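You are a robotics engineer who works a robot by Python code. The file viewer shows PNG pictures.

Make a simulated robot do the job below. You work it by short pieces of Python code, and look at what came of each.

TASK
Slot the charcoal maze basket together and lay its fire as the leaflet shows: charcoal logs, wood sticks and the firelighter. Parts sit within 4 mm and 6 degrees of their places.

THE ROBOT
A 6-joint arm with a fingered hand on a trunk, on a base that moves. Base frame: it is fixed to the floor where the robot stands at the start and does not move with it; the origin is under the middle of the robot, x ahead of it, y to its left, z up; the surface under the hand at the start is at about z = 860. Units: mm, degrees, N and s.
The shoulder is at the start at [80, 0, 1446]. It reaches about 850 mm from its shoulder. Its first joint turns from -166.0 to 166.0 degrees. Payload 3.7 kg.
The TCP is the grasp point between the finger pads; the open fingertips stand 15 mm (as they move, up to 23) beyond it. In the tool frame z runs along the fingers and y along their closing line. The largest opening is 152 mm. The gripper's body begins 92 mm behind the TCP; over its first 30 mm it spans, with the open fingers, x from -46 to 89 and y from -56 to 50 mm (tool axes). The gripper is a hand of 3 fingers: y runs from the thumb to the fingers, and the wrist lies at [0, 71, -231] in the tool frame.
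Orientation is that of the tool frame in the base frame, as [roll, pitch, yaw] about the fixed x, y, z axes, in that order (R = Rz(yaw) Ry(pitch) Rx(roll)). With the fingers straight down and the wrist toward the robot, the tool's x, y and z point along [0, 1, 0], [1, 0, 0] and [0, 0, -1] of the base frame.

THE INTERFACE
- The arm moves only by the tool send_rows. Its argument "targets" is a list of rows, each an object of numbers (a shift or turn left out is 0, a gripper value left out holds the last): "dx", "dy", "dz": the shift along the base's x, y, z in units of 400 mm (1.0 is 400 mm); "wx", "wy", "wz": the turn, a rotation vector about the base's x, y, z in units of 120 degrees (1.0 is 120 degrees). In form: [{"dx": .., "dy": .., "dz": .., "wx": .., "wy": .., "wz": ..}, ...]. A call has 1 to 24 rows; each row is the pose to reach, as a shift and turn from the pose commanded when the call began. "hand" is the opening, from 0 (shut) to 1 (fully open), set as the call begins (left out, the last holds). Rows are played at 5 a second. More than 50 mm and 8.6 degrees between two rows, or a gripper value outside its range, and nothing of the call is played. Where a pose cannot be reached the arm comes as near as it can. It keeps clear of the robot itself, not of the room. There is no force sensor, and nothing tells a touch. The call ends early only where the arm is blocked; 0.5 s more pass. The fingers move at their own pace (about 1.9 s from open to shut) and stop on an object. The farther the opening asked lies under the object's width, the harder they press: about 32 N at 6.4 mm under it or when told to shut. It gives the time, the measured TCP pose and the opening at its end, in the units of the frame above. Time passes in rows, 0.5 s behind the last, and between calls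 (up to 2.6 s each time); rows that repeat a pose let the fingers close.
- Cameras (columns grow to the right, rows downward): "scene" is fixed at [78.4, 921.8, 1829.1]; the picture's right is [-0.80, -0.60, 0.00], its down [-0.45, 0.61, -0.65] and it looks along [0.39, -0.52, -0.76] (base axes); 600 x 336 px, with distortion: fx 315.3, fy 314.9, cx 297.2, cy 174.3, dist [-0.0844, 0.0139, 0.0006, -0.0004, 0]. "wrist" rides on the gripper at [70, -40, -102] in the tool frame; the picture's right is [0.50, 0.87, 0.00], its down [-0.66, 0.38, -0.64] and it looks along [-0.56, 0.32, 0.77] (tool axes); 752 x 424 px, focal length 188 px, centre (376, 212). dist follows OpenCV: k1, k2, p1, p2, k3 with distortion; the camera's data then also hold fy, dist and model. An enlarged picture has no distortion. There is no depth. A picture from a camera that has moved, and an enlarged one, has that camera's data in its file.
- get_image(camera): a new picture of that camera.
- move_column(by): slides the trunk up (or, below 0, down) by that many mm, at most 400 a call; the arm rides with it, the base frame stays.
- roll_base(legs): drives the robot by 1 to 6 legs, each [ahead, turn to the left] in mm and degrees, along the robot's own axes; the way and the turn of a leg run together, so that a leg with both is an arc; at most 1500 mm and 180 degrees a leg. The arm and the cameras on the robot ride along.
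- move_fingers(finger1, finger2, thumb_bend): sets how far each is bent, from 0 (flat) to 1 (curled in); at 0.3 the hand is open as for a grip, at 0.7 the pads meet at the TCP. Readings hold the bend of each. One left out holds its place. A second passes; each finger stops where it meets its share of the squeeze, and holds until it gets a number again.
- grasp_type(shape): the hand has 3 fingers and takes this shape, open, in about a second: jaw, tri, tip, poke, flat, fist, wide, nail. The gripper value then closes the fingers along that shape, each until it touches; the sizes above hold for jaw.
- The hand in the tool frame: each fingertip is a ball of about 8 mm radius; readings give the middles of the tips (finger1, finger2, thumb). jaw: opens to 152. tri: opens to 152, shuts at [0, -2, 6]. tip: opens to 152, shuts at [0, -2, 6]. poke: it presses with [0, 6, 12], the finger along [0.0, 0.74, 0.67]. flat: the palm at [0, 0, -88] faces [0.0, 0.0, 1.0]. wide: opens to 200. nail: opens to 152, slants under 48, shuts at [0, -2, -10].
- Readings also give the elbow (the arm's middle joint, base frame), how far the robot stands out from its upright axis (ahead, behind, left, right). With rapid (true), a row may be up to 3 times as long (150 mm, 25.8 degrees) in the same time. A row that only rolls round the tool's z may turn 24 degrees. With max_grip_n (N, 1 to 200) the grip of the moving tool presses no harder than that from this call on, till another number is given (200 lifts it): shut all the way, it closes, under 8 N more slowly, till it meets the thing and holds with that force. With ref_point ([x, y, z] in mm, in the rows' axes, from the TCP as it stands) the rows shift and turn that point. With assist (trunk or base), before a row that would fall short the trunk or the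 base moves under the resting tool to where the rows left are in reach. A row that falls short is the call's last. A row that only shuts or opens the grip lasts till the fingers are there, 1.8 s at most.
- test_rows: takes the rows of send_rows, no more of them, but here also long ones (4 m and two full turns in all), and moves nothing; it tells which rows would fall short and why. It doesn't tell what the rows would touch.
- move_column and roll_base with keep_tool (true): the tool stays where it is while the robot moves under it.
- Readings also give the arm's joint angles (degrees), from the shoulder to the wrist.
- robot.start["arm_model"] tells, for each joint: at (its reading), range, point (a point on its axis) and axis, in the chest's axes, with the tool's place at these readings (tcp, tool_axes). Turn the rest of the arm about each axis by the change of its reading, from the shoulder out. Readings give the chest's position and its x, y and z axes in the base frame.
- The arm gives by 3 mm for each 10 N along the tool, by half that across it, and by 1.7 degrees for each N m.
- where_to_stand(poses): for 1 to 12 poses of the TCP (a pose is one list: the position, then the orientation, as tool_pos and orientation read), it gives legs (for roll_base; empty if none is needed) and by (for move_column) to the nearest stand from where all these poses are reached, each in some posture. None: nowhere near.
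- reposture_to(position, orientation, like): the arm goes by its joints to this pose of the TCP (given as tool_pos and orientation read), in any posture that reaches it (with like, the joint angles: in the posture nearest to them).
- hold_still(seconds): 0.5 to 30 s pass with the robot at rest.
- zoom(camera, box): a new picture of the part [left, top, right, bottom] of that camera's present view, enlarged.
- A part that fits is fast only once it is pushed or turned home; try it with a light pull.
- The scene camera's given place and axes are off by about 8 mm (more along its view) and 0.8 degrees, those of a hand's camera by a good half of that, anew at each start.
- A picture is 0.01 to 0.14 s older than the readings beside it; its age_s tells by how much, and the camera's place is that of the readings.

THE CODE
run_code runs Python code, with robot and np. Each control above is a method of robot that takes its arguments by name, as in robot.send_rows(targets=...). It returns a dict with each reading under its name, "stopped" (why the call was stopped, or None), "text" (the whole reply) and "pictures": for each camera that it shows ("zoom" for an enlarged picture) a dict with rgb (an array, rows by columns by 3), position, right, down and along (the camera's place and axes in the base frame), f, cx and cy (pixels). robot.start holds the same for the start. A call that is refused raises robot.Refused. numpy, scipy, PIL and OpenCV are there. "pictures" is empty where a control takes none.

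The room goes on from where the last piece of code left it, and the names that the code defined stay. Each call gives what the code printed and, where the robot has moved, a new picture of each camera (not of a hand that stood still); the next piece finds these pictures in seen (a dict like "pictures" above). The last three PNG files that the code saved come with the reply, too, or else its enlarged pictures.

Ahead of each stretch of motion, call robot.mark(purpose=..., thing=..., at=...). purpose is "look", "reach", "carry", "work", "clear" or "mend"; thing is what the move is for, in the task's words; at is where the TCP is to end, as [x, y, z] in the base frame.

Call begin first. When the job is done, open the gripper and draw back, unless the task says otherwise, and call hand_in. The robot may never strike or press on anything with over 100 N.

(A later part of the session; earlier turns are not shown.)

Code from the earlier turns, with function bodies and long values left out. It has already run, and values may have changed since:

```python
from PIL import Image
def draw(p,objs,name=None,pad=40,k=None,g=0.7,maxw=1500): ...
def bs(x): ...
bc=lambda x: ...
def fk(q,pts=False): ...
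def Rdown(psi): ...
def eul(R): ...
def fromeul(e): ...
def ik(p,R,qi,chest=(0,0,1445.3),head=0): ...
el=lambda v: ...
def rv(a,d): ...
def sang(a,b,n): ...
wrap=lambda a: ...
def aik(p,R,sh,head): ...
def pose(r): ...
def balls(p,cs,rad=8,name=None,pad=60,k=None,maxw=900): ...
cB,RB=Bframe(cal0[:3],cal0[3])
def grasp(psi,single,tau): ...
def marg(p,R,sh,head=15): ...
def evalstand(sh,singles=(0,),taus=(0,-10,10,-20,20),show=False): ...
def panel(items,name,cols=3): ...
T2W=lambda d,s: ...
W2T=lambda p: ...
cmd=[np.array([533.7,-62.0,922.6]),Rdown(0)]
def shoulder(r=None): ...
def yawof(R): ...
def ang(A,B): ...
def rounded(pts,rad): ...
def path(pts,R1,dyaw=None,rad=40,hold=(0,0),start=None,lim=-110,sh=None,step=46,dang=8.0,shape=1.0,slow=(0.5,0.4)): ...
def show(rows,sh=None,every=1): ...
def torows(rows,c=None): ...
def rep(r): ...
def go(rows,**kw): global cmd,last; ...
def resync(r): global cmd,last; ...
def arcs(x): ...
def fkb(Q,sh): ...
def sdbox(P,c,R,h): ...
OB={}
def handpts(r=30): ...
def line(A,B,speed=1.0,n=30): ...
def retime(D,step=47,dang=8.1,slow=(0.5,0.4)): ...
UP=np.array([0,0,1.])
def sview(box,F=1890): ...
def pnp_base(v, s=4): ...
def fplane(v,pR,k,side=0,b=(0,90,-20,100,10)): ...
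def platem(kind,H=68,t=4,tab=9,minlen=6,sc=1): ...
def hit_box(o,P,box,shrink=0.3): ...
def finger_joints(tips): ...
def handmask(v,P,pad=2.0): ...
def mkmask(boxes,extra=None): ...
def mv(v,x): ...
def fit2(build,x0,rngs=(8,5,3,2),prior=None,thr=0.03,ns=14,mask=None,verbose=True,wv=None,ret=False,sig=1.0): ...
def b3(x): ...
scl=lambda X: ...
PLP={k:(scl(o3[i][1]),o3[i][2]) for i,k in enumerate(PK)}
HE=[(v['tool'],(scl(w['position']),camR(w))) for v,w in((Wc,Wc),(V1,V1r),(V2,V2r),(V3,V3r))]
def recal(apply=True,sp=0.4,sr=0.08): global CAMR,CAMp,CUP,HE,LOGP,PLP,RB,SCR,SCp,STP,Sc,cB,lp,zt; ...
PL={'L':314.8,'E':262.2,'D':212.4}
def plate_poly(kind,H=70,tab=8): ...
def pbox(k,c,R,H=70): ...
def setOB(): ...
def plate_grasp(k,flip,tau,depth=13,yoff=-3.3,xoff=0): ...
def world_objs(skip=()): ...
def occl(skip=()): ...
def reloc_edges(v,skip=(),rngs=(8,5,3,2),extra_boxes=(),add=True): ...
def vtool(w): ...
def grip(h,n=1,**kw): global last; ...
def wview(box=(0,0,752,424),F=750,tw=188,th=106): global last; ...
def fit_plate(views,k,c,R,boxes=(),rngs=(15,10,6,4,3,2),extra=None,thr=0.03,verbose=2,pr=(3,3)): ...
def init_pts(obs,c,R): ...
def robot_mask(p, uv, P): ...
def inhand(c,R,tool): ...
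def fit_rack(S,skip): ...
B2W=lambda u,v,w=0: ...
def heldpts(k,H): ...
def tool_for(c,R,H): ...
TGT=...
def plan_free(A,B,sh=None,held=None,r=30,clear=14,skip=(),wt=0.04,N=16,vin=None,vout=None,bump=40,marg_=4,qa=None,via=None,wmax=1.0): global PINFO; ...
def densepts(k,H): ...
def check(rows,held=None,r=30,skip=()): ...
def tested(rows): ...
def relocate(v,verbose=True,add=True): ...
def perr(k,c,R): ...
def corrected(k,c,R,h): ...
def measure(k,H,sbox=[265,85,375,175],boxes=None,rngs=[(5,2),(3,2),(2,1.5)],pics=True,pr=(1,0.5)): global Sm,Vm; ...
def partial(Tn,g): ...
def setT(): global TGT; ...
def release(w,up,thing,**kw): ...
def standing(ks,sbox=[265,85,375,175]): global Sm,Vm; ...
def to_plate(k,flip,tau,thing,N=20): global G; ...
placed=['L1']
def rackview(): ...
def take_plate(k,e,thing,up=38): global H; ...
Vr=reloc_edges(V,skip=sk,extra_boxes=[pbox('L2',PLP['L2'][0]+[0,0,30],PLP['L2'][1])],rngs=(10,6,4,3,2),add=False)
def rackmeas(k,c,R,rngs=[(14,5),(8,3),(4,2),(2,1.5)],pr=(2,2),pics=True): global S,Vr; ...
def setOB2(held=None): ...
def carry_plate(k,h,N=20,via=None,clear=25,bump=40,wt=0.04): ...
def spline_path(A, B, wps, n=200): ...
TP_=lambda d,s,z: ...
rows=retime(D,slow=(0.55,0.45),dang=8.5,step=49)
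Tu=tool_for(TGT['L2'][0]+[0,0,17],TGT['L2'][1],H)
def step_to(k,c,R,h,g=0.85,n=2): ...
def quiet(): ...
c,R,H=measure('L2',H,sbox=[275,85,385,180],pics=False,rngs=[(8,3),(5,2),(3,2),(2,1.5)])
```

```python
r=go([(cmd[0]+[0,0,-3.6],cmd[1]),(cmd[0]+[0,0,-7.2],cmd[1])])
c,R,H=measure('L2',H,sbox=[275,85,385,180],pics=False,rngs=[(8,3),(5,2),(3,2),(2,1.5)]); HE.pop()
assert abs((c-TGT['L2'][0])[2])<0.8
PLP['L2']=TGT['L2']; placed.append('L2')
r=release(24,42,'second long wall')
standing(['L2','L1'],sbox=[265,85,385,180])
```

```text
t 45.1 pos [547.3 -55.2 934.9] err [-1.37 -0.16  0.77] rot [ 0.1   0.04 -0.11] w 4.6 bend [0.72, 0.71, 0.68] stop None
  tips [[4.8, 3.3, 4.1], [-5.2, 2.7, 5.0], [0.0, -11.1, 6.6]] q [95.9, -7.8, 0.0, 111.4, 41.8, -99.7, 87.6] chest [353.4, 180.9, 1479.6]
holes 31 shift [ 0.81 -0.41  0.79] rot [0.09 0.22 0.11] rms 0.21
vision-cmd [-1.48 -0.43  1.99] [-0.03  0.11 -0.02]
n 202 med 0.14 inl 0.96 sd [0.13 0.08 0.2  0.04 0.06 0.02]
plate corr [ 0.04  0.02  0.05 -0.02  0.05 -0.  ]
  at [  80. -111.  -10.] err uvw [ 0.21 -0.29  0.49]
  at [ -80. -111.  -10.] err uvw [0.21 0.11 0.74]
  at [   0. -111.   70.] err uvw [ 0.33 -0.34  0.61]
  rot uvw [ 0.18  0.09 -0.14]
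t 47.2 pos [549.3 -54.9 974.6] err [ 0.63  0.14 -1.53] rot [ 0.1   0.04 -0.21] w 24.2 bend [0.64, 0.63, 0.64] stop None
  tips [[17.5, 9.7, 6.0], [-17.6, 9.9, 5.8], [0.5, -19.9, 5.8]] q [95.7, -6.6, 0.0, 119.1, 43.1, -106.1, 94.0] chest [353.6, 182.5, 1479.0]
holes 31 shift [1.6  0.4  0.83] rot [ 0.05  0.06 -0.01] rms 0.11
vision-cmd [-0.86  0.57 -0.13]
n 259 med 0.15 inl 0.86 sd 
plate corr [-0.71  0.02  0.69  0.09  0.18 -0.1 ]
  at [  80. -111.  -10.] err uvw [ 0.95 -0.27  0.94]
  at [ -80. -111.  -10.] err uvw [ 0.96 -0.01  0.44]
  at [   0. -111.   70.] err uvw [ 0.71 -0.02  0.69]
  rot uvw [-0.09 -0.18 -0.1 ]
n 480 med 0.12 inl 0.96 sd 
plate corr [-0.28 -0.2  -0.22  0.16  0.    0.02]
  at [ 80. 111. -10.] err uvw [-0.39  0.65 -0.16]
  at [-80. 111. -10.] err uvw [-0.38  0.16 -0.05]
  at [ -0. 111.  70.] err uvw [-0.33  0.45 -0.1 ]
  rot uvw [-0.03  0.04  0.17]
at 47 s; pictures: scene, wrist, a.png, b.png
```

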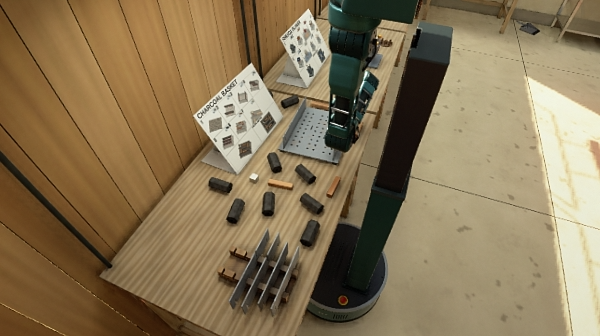

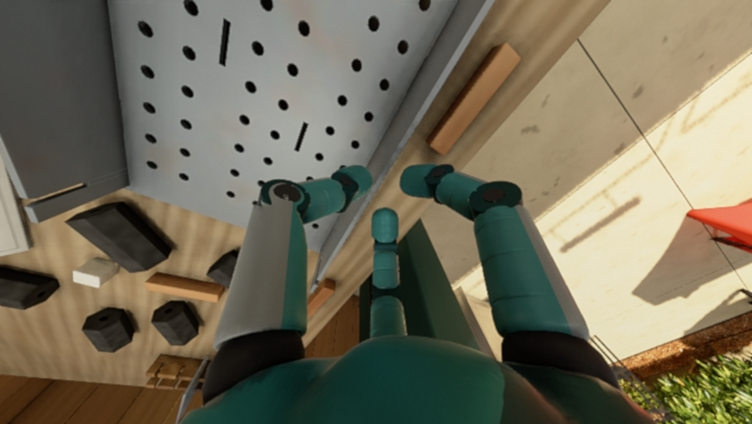

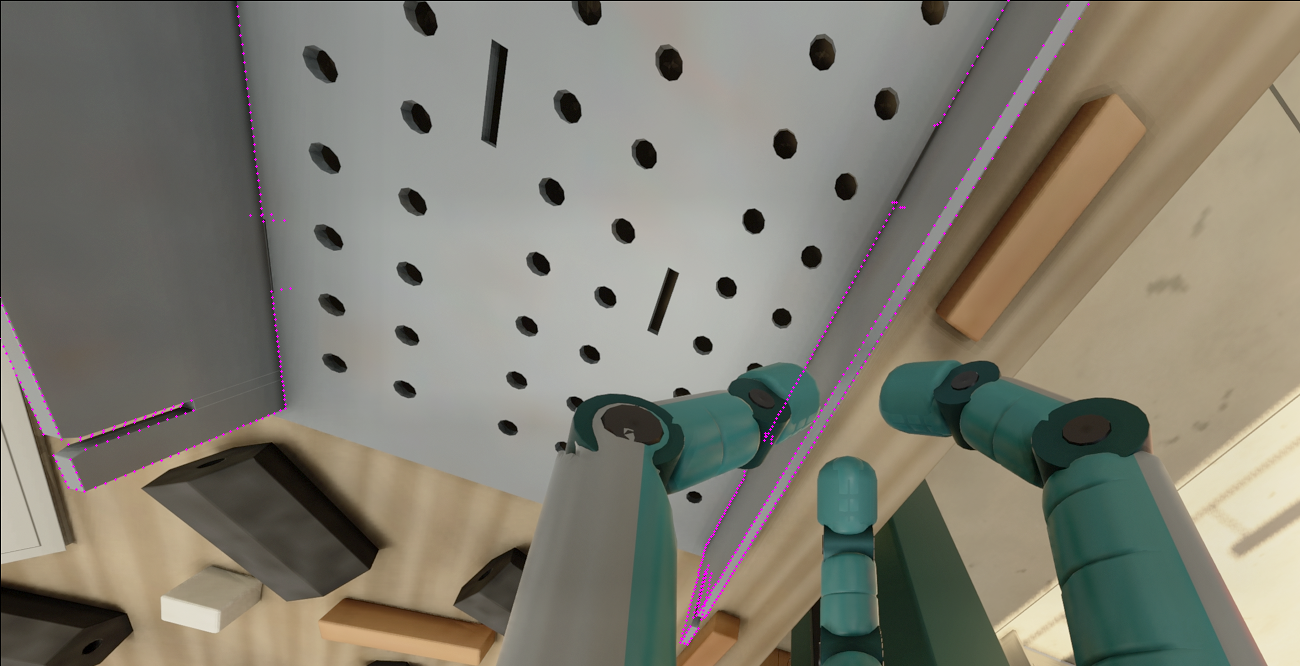

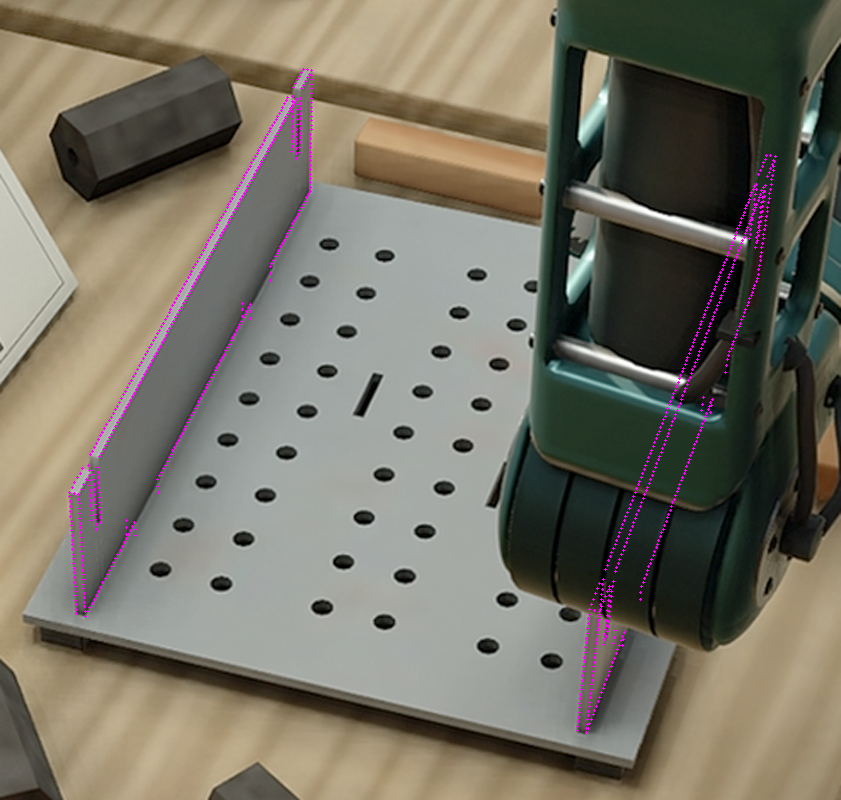

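```python
PLP['L2']=(TGT['L2'][0]+RB@[0.3,-0.1,0],TGT['L2'][1])
setOB2()
def plate_grasp(k,flip,tau,depth=19,yoff=-4.4,xoff=0):
    c,R=PLP[k]; psi=np.degrees(np.arctan2(R[1,1],R[0,1]))+(180 if flip else 0); Rt=grasp(psi,0,tau)
    return c+R@[xoff,0,-depth]-Rt@[0,yoff,6],Rt
def hpts(k,H):
    L=PL[k[0]]/2; return H[0]+np.array([[x,0,z] for x in np.linspace(-L,L,17) for z in(-30,-70 if k[0]=='E' else -78)])@H[1].T
for tau in(0,6,12):
    G=plate_grasp('E1',False,tau); Hh=inhand(*PLP['E1'],G); print('tau',tau,[round(marg(G[0]+[0,0,z],G[1],*shoulder())[0],1) for z in(0,35)],[round(marg(*tool_for(TGT['E1'][0]+[0,0,h],TGT['E1'][1],Hh),*shoulder())[0],1) for h in(82,0)])
G=plate_grasp('E1',False,6); Hh=inhand(*PLP['E1'],G); setOB2('E1')
OB['fat']=(B2W(0,0,0),RB,np.array([158,113,70.]))
A=(G[0]+[0,0,36],G[1]); B=tool_for(TGT['E1'][0]+[0,0,84],TGT['E1'][1],Hh)
D=plan_free(A,B,held=hpts('E1',Hh),r=10,clear=22,vin=-UP,N=20,via=[TP_(370,440,990),TP_(350,200,1010)],bump=0,wt=0.08)
rows=retime(D,slow=(0.4,0.3),dang=8.4); show(rows)
```

```text
tau 0 [np.float64(11.2), np.float64(7.1)] [np.float64(7.0), np.float64(23.0)]
tau 6 [np.float64(14.0), np.float64(7.6)] [np.float64(9.5), np.float64(24.6)]
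tau 12 [np.float64(15.0), np.float64(9.1)] [np.float64(4.9), np.float64(19.0)]
free: {'len': 844.7, 'rot': 135.6, 'tilt': 13.3, 'clear': 13.8, 'ends': 13.8, 'mid': 18.2, 'jm': 2.3}
0 [476. 677. 976.] T [226. 530.] yaw 19 tilt 6 (array([ -61.,   35.,   60.,   38., -110.,   63.]), 5)
1 [508. 688. 978.] T [261. 533.] yaw 27 tilt 6 (array([ -59.,   41.,   48.,   33., -111.,   51.]), 4)
2 [542. 690. 978.] T [294. 526.] yaw 35 tilt 7 (array([ -56.,   47.,   37.,   27., -111.,   37.]), 4)
3 [574. 684. 977.] T [323. 512.] yaw 43 tilt 8 (array([ -53.,   50.,   31.,   21., -111.,   25.]), 4)
4 [604. 674. 976.] T [350. 495.] yaw 51 tilt 9 (array([ -51.,   52.,   28.,   14., -111.,   13.]), 4)
5 [633. 663. 976.] T [375. 476.] yaw 60 tilt 10 (array([ -48.,   52.,   27.,    8., -111.,    1.]), 4)
6 [662. 650. 976.] T [399. 456.] yaw 68 tilt 11 (array([ -45.,   52.,   28.,    1., -111.,  -10.]), 4)
7 [689. 635. 976.] T [422. 435.] yaw 76 tilt 12 (array([ -43.,   50.,   31.,   -5., -111.,  -22.]), 4)
8 [715. 616. 976.] T [442. 410.] yaw 85 tilt 13 (array([ -40.,   48.,   36.,  -11., -111.,  -33.]), 4)
9 [739. 594. 978.] T [459. 383.] yaw 93 tilt 13 (array([ -37.,   45.,   43.,  -16., -111.,  -45.]), 4)
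10 [759. 568. 983.] T [472. 352.] yaw 101 tilt 13 (array([ -34.,   41.,   51.,  -21., -111.,  -58.]), 4)
11 [772. 531. 987.] T [475. 313.] yaw 110 tilt 13 (array([ -30.,   36.,   63.,  -25., -112.,  -72.]), 3)
12 [771. 485. 985.] T [462. 269.] yaw 116 tilt 12 (array([ -27.,   28.,   76.,  -29., -111.,  -84.]), 4)
13 [758. 440. 981.] T [437. 229.] yaw 120 tilt 10 (array([ -25.,   20.,   88.,  -31., -111.,  -92.]), 4)
14 [739. 398. 979.] T [409. 193.] yaw 123 tilt 9 (array([ -23.,   13.,   98.,  -33., -111.,  -98.]), 4)
15 [719. 356. 980.] T [378. 158.] yaw 125 tilt 8 (array([ -20.,    7.,  107.,  -35., -111., -104.]), 4)
16 [699. 315. 985.] T [348. 123.] yaw 125 tilt 7 (array([ -17.,    1.,  115.,  -36., -111., -109.]), 4)
17 [682. 272. 993.] T [321.  86.] yaw 124 tilt 6 (array([ -12.,   -3.,  122.,  -38., -111., -115.]), 4)
18 [ 668.  229. 1004.] T [296.  49.] yaw 123 tilt 7 (array([  -6.,   -6.,  127.,  -39., -111., -122.]), 4)
19 [ 654.  188. 1019.] T [272.  12.] yaw 120 tilt 8 (array([   2.,   -8.,  131.,  -41., -112., -129.]), 3)
20 [ 638.  147. 1029.] T [246. -23.] yaw 114 tilt 10 (array([  10.,   -9.,  134.,  -42., -112., -134.]), 3)
21 [ 624.  123. 1026.] T [227. -43.] yaw 110 tilt 8 (array([  16.,  -12.,  136.,  -42., -109., -134.]), 6)
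22 [ 616.  114. 1022.] T [217. -49.] yaw 107 tilt 6 (array([  19.,  -15.,  137.,  -41., -106., -131.]), 9)
at 47 s; pictures: none, as the robot has not moved
```

```python
def to_plate(k,flip,tau,thing,N=20,via=None,xoff=0,wt=0.06):
    global G
    setOB2(); G=plate_grasp(k,flip,tau,xoff=xoff); Gu=(G[0]+[0,0,38],G[1])
    robot.mark(purpose='reach',thing=thing,at=G[0].tolist())
    D=plan_free(cmd,Gu,r=21,clear=22,vin=-UP,N=N,bump=15,via=via,wt=wt)
    rows=retime(D,slow=(0.55,0.45),dang=8.45,step=49); print(len(rows)); check(rows,r=21); return rows
def descend_plate(k):
    global Vr
    mid=(G[0]+[0,0,27],G[1]); go(retime(line(cmd,mid,0.3)+line(mid,G,0.25),slow=(0.2,0.1)))
    V=wview((0,0,752,370)); Vr=reloc_edges(V,skip=tuple(placed),rngs=(10,6,4,3,2)); pt,Rt=vtool(Vr); c,R=PLP[k]
    q=Rt.T@(c-[0,0,19]-pt); print('vision-cmd',pt-cmd[0],'plate point in tool',q); draw(Vr,world_objs(tuple(placed)),'a.png',maxw=1100); return q
rows=to_plate('E1',False,6,'left end wall',via=[TP_(290,0,1000),TP_(300,300,990)]); show(rows,every=3); tested(rows)
assert len(rows)<=24 and PINFO['clear']>5 and PINFO['jm']>1
r=go(rows); q=descend_plate('E1')
```

```text
free: {'len': 795.1, 'rot': 177.7, 'tilt': 7.9, 'clear': 5.0, 'ends': 5.0, 'mid': 21.4, 'jm': 3.9}
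22
clear: 5L2 12fat 20fat 23fat 23fat 21fat 22fat 32fat 62fat 64log4 68log3 62log2 59log2 59log2 60log2 42E1 28E1 24E1 23E1 20E1 12E1 8E1
0 [566. -28. 984.] T [ 131. -173.] yaw -157 tilt 8 (array([  91.,   -8.,  123.,   44., -108.,   94.]), 7)
3 [624.  80. 996.] T [215. -84.] yaw -132 tilt 7 (array([  66.,  -14.,  131.,   44., -111.,   96.]), 4)
6 [644. 182. 989.] T [261.   9.] yaw -106 tilt 6 (array([  41.,  -17.,  131.,   44., -110.,   95.]), 5)
9 [626. 288. 983.] T [271. 116.] yaw -81 tilt 6 (array([  12.,  -18.,  131.,   43., -106.,   97.]), 9)
12 [592. 396. 982.] T [266. 229.] yaw -56 tilt 6 (array([ -19.,  -12.,  126.,   42., -103.,  101.]), 12)
15 [543. 510. 985.] T [248. 352.] yaw -31 tilt 6 (array([ -42.,    1.,  113.,   42., -105.,  100.]), 10)
18 [484. 620. 990.] T [220. 474.] yaw -6 tilt 6 (array([ -58.,   19.,   90.,   43., -107.,   90.]), 8)
21 [456. 668. 971.] T [205. 527.] yaw 15 tilt 6 (array([ -63.,   31.,   66.,   40., -108.,   70.]), 7)
t 52.0 pos [455.  667.6 972.3] err [-0.78  0.04  1.26] rot [-0.29 -0.08  0.04] w 24.2 bend [0.64, 0.63, 0.64] stop None
  tips [[17.5, 9.7, 6.0], [-17.6, 9.9, 5.8], [0.5, -19.9, 5.8]] q [-63.2, 31.4, 0.0, 65.2, 39.7, -108.0, 69.7] chest [353.7, 182.4, 1479.0]
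t 53.1 pos [454.3 667.6 933. ] err [-1.48  0.04 -0.04] rot [-0.19 -0.05 -0.06] w 24.2 bend [0.64, 0.63, 0.64] stop None
  tips [[17.5, 9.7, 6.0], [-17.6, 9.9, 5.8], [0.5, -19.9, 5.8]] q [-63.3, 32.1, 0.0, 55.6, 38.3, -100.9, 64.2] chest [353.7, 182.9, 1479.0]
n 482 med 0.44 inl 0.82 sd 
cam corr [-0.95 -0.36 -0.07 -0.09 -0.14 -0.04]
vision-cmd [-2.27 -0.06  0.1 ] plate point in tool [-0.53 -2.2   6.04]
at 53 s; pictures: scene, wrist, a.png
```

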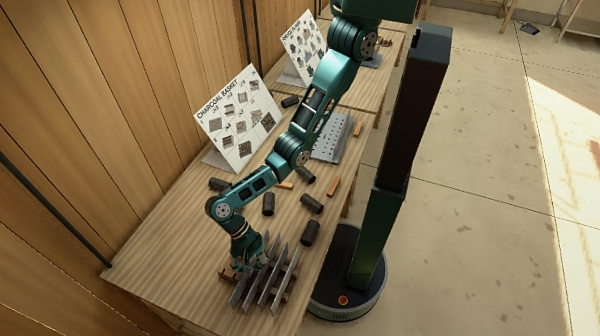

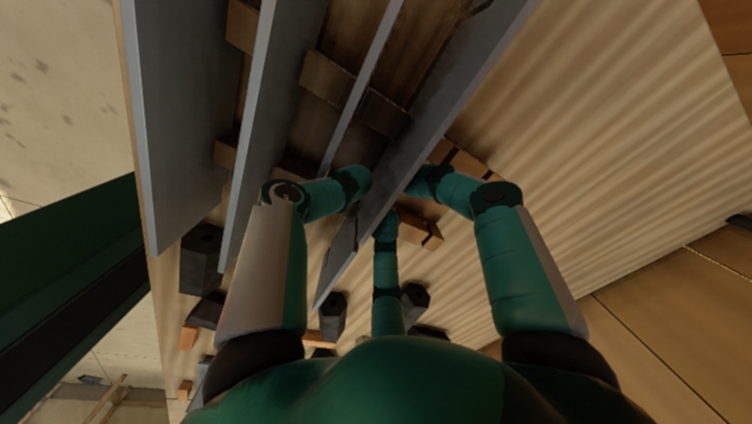

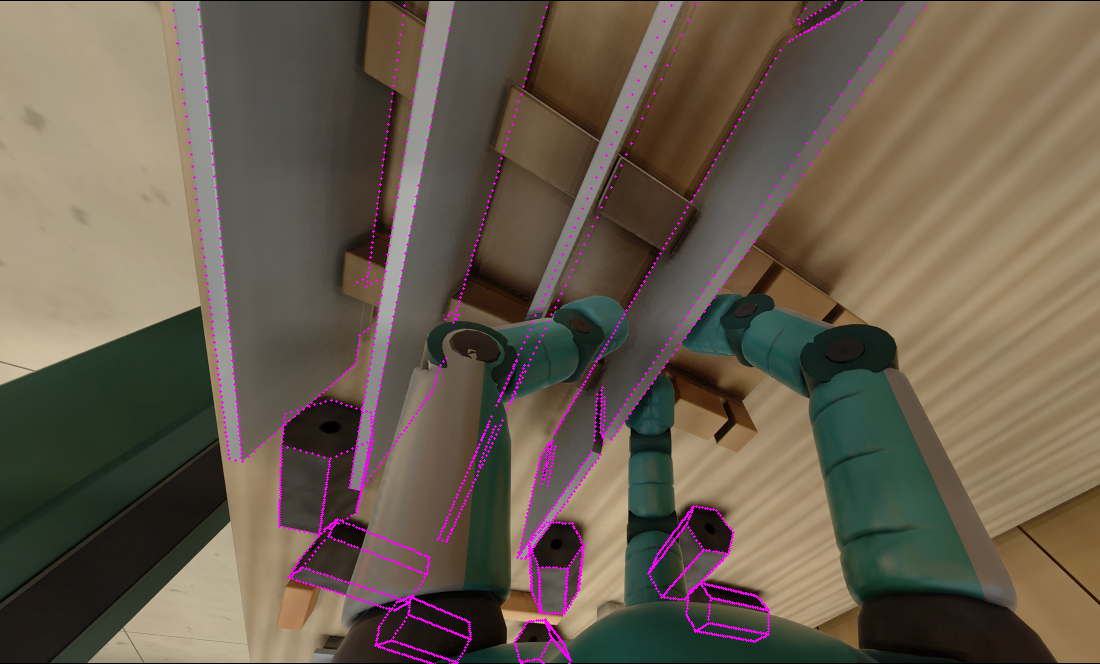

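```python
cmd[0]=cmd[0]+[-1.0,-0.3,0]
def close_plate(k,q,g=0.8):
    sh_=cmd[1][:,1]*(q[1]+4.4)*g; T=(cmd[0]+sh_,cmd[1]); print('shift',sh_)
    go([T,T,T],hand=0.0)
    return rackmeas(k,*PLP[k],rngs=[(20,6),(12,4),(6,3),(3,2),(2,1.5)],pr=(1.5,1.5))
c,R,H=close_plate('E1',q)
```

```text
shift [ 1.7   0.45 -0.  ]
t 54.3 pos [455.7 666.9 933.5] err [-0.78 -0.81  0.46] rot [-0.17 -0.15 -0.17] w 5.4 bend [0.68, 0.69, 0.67] stop None
  tips [[10.1, 5.8, 7.2], [-7.3, 4.0, 6.4], [0.5, -14.4, 5.9]] q [-63.1, 32.2, 0.0, 55.4, 38.2, -100.9, 64.0] chest [353.6, 182.7, 1479.0]
n 371 med 0.45 inl 0.88 sd 
cam corr [-1.17 -0.82 -0.09 -0.05  0.02 -0.  ]
vision-cmd [-1.28 -0.31 -1.16] [-0.11 -0.16 -0.13]
n 418 med 0.24 inl 0.92 sd 
plate corr [-0.21 -0.62  0.2   0.39 -0.11  0.02]
in hand [  2.29  -4.39 -14.25] from slot [-0.21 -0.62  0.2 ] [ 0.39 -0.11  0.02]
at 55 s; pictures: scene, wrist, a.png, b.png
```

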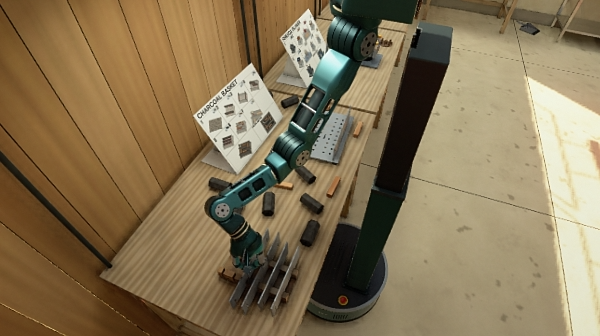

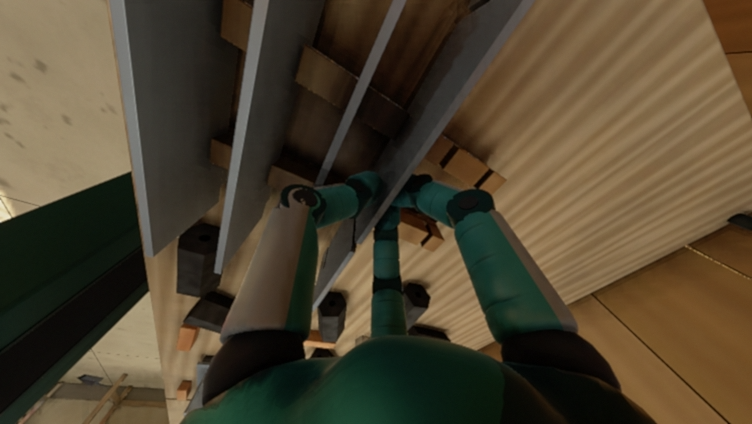

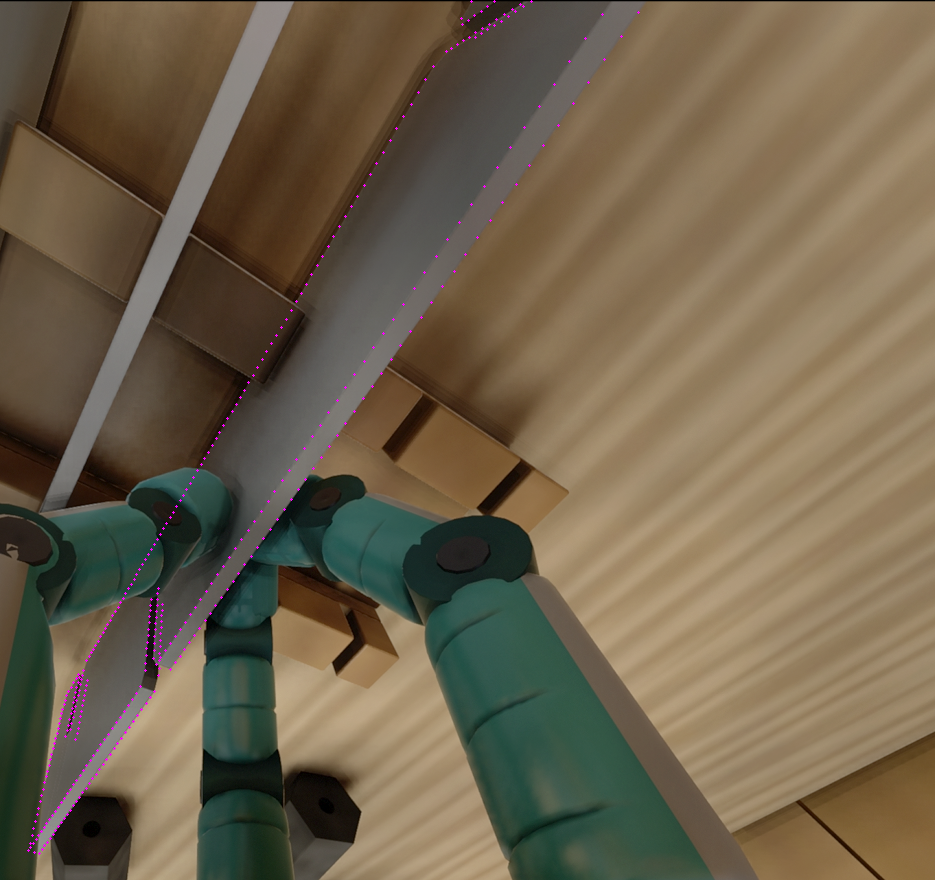

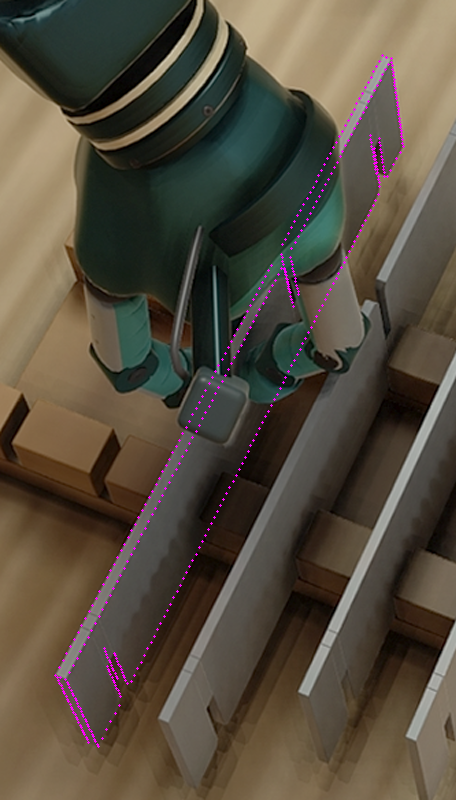

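```python
def lift_plate(k,c,R,thing,up=38):
    robot.mark(purpose='carry',thing=thing,at=(TGT[k][0]-[0,0,14]).tolist())
    off=PLP[k][1].T@(c-PLP[k][0]); sh_=-PLP[k][1][:,1]*off[1]*0.6
    go(retime(line(cmd,(cmd[0]+sh_+[0,0,up],cmd[1]),0.3),slow=(0.12,0.25)))
    return rackmeas(k,PLP[k][0]+[0,0,up],PLP[k][1],rngs=[(20,6),(12,4),(6,3),(3,2),(2,1.5)],pr=(1.5,1.5))
c,R,H=lift_plate('E1',c,R,'left end wall')
rows=carry_plate('E1',84,via=[TP_(370,440,990),TP_(350,200,1010)],bump=0,wt=0.08,clear=22); show(rows,every=3); tested(rows)
```

```text
t 56.5 pos [457.1 669.  970.9] err [ 0.25  1.19 -0.14] rot [-0.26 -0.17 -0.17] w 5.0 bend [0.71, 0.71, 0.68] stop None
  tips [[5.7, 3.7, 4.9], [-5.5, 2.9, 4.6], [-0.5, -10.9, 5.1]] q [-63.0, 31.3, 0.0, 65.4, 39.7, -108.2, 69.8] chest [354.0, 182.0, 1478.9]
n 428 med 0.3 inl 0.91 sd 
cam corr [-0.74 -0.51  0.55  0.   -0.14  0.02]
vision-cmd [ 0.07 -0.08  0.78] [-0.11 -0.14 -0.11]
n 436 med 0.21 inl 0.92 sd 
plate corr [-0.17  1.12  2.18  0.32 -0.21  0.01]
in hand [  2.37  -4.39 -14.27] from slot [-0.18  1.12 40.18] [ 0.32 -0.21  0.01]
free: {'len': 844.2, 'rot': 134.2, 'tilt': 9.1, 'clear': 14.0, 'ends': 14.0, 'mid': 17.8, 'jm': 3.2}
23
clear: 18rack 21rack 22rack 22rack 22log1 22rack 22rack 22rack 22rack 23log1 22log1 22log1 22log1 22log0 25log0 32log3 18leaflet 23leaflet 38fat 19fat 21fat 17fat 14fat
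0 [473. 674. 975.] T [223. 529.] yaw 19 tilt 6 (array([ -62.,   34.,   61.,   38., -110.,   64.]), 5)
3 [564. 684. 976.] T [313. 515.] yaw 42 tilt 8 (array([ -54.,   49.,   32.,   22., -111.,   27.]), 4)
6 [651. 641. 975.] T [386. 450.] yaw 67 tilt 8 (array([ -46.,   54.,   21.,    2., -111.,   -8.]), 4)
9 [734. 582. 978.] T [452. 372.] yaw 92 tilt 8 (array([ -38.,   50.,   31.,  -18., -111.,  -43.]), 4)
12 [774. 480. 979.] T [464. 263.] yaw 116 tilt 7 (array([ -29.,   31.,   70.,  -33., -111.,  -83.]), 4)
15 [721. 352. 984.] T [379. 153.] yaw 126 tilt 5 (array([ -21.,    7.,  107.,  -38., -111., -105.]), 4)
18 [ 675.  224. 1011.] T [302.  41.] yaw 121 tilt 5 (array([  -5.,   -6.,  127.,  -41., -111., -122.]), 4)
21 [ 631.  117. 1028.] T [232. -51.] yaw 109 tilt 9 (array([  17.,  -10.,  135.,  -43., -109., -134.]), 6)
22 [ 617.  114. 1020.] T [217. -49.] yaw 107 tilt 6 (array([  19.,  -15.,  137.,  -41., -106., -131.]), 9)
at 56 s; pictures: scene, wrist, a.png, b.png
```

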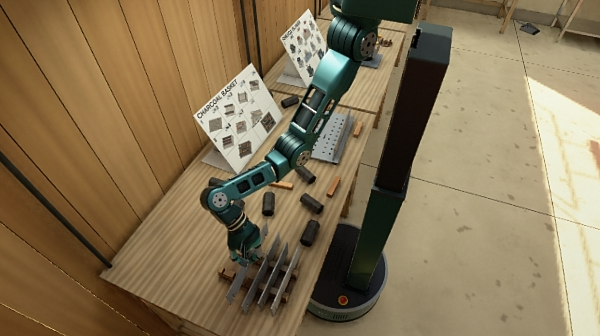

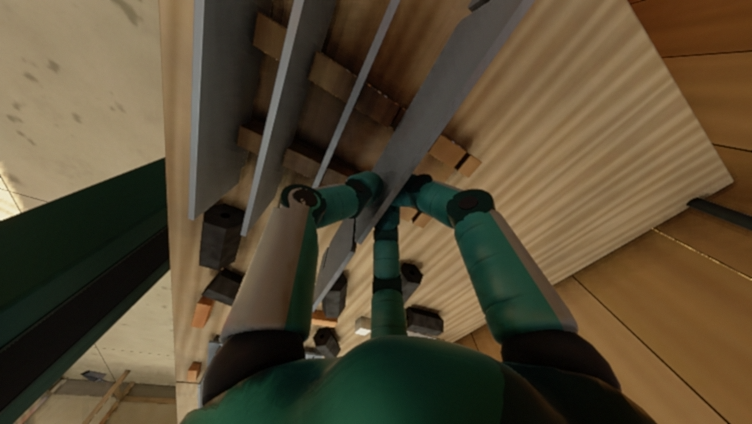

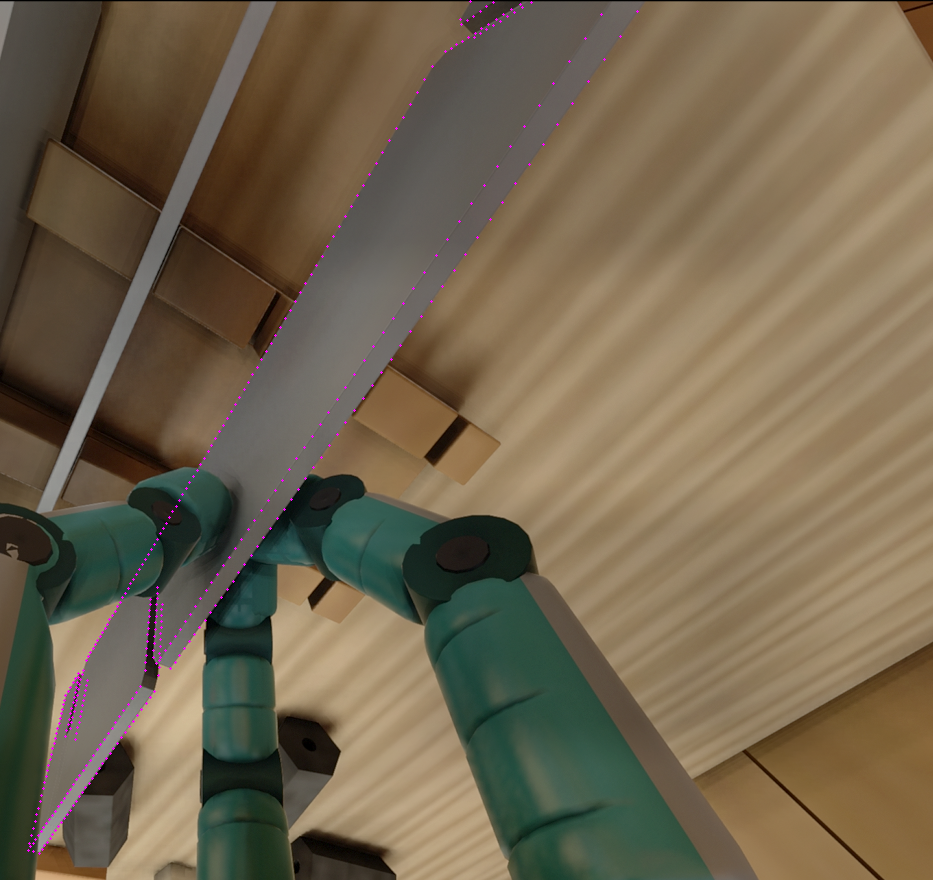

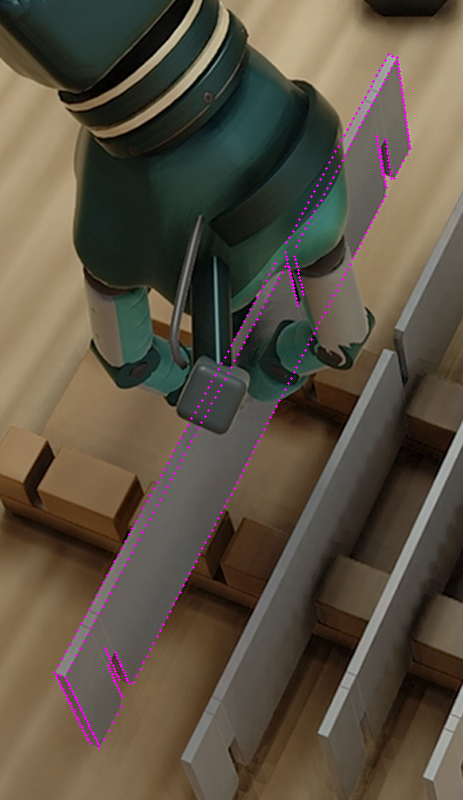

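```python
r=go(rows)
c,R,H=measure('E1',H,sbox=[262,85,372,175],rngs=[(10,4),(5,2),(3,2),(2,1.5)])
```

```text
t 61.7 pos [ 616.6  111.2 1022.5] err [-0.   -3.    2.26] rot [ 0.31 -0.05  0.21] w 4.9 bend [0.71, 0.71, 0.68] stop None
  tips [[5.7, 3.7, 4.9], [-5.5, 2.9, 4.6], [-0.5, -10.9, 5.1]] q [19.6, -14.3, 0.0, 137.1, -40.4, -105.7, -131.9] chest [355.1, 181.5, 1477.8]
holes 40 shift [-0.52  0.08  0.2 ] rot [ 0.02 -0.12  0.03] rms 0.14
vision-cmd [-0.08 -2.8   2.72] [0.3  0.24 0.26]
n 403 med 0.2 inl 0.92 sd [0.05 0.02 0.03 0.02 0.02 0.01]
plate corr [ 0.1   0.26 -0.73 -0.67 -0.04  0.17]
  at [-137.5 -111.    -0. ] err uvw [ 3.65 -0.88 86.18]
  at [-137.5  111.     0. ] err uvw [ 1.98 -0.89 85.77]
  at [-137.5    0.    70. ] err uvw [ 2.44 -0.76 85.97]
  rot uvw [-0.11 -0.31  0.43]
at 62 s; pictures: scene, wrist, a.png, b.png
```

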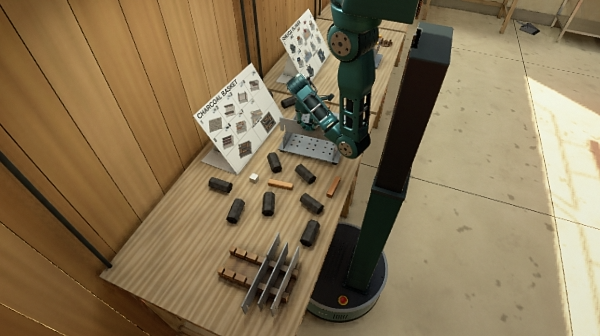

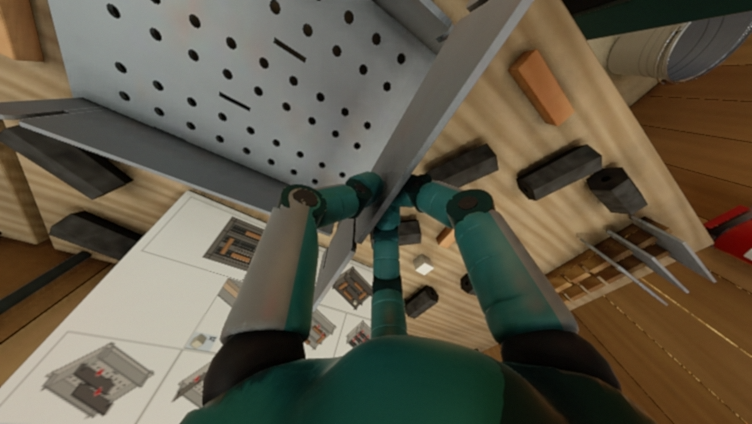

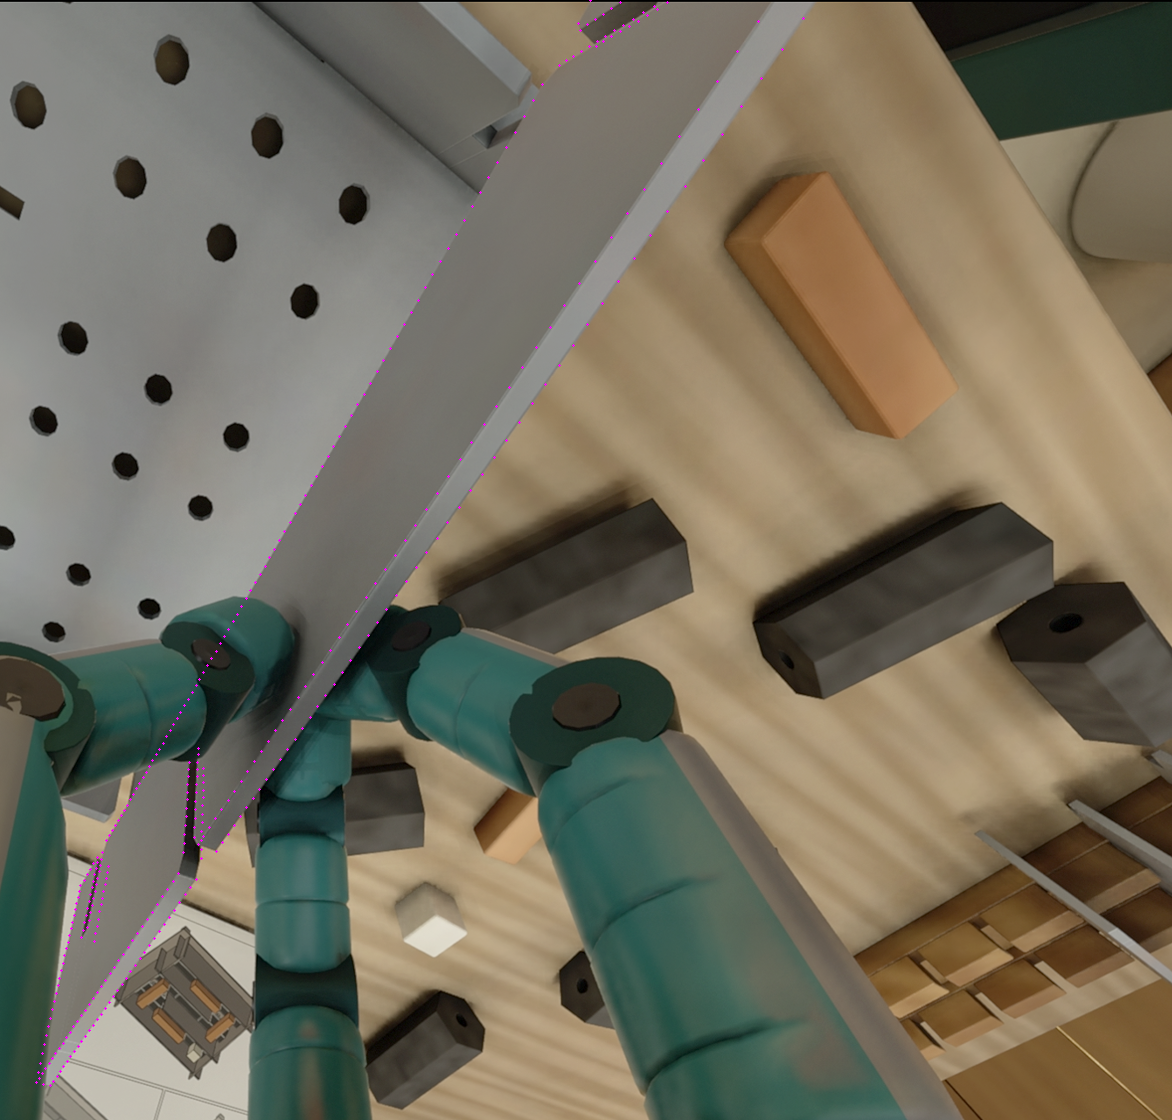

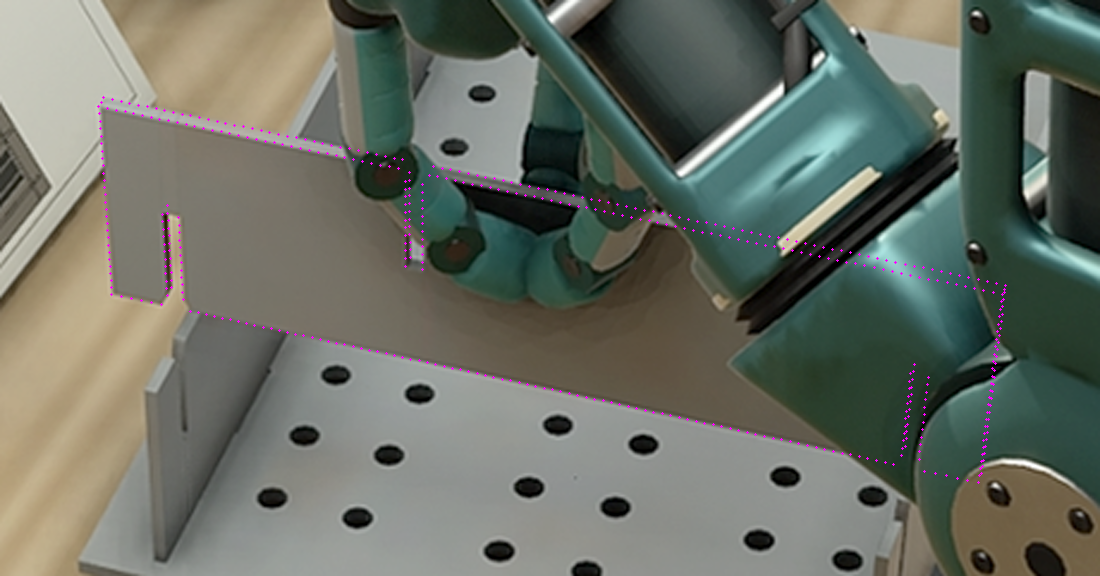

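```python
step_to('E1',c,R,73.5,g=0.75,n=3)
c,R,H=measure('E1',H,sbox=[262,85,372,175],pics=False); quiet()
```

```text
move [ -1.91   0.63 -12.43]
t 62.7 pos [ 616.2  115.  1007.7] err [-0.44 -1.21 -0.1 ] rot [0.1  0.17 0.02] w 4.9 bend [0.71, 0.71, 0.68] stop None
  tips [[5.7, 3.7, 4.9], [-5.5, 2.9, 4.6], [-0.5, -10.9, 5.1]] q [18.6, -15.2, 0.0, 134.5, -40.3, -104.0, -128.6] chest [354.6, 181.4, 1477.8]
holes 38 shift [ 0.38 -0.27  0.86] rot [ 0.03  0.08 -0.06] rms 0.14
vision-cmd [-0.02 -1.27  0.86] [0.08 0.4  0.09]
n 409 med 0.15 inl 0.93 sd [0.05 0.02 0.03 0.02 0.02 0.01]
plate corr [ 0.12 -0.08  0.18  0.03  0.02  0.07]
  at [-137.5 -111.    -0. ] err uvw [-0.55  0.19 72.36]
  at [-137.5  111.     0. ] err uvw [-0.58  0.18 71.35]
  at [-137.5    0.    70. ] err uvw [-0.81  0.5  71.85]
  rot uvw [-0.26 -0.2   0.01]
at 63 s; pictures: scene, wrist, z.png
```

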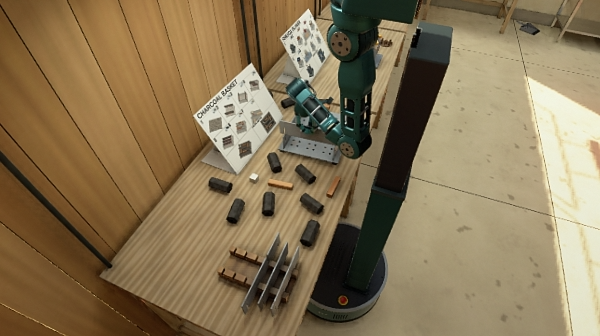

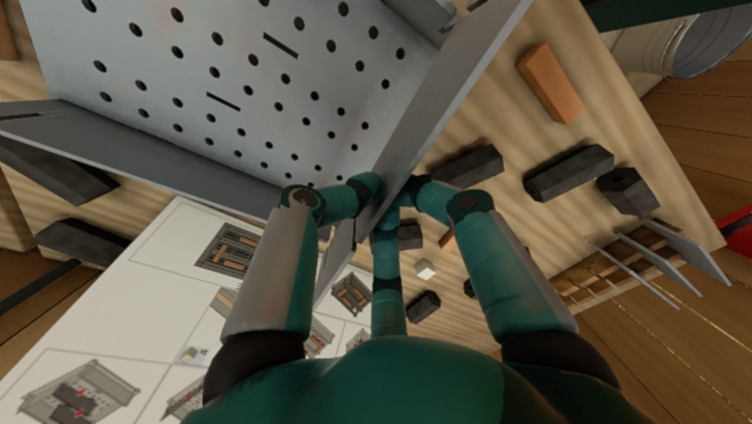

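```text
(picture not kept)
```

```python
robot.mark(purpose='work',thing='left end wall into the long walls',at=corrected('E1',c,R,0)[0].tolist())
step_to('E1',c,R,27,g=0.6,n=7)
c,R,H=measure('E1',H,sbox=[262,85,372,175],rngs=[(8,3),(5,2),(3,2),(2,1.5)])
```

```text
move [  0.46  -0.26 -44.83]
t 64.5 pos [618.7 116.  962. ] err [ 2.18  0.28 -0.97] rot [ 0.18 -0.16  0.02] w 4.9 bend [0.71, 0.71, 0.68] stop None
  tips [[5.7, 3.7, 4.9], [-5.5, 2.9, 4.6], [-0.5, -10.9, 5.1]] q [18.7, -17.7, 0.0, 126.1, -38.8, -95.3, -121.3] chest [354.3, 181.0, 1479.3]
holes 33 shift [ 0.89 -1.22  0.68] rot [-0.01  0.01  0.09] rms 0.18
vision-cmd [ 1.09 -0.55 -0.4 ] [0.17 0.19 0.12]
n 403 med 0.19 inl 0.92 sd [0.05 0.01 0.03 0.02 0.02 0.01]
plate corr [ 0.79  0.16 -0.06 -0.54  2.03  0.2 ]
  at [-137.5 -111.    -0. ] err uvw [ 0.32 -0.04 29.42]
  at [-137.5  111.     0. ] err uvw [-0.53 -0.17 22.05]
  at [-137.5    0.    70. ] err uvw [-0.84  2.22 25.69]
  rot uvw [-1.9  -0.6   0.23]
at 65 s; pictures: scene, wrist, a.png, b.png
```

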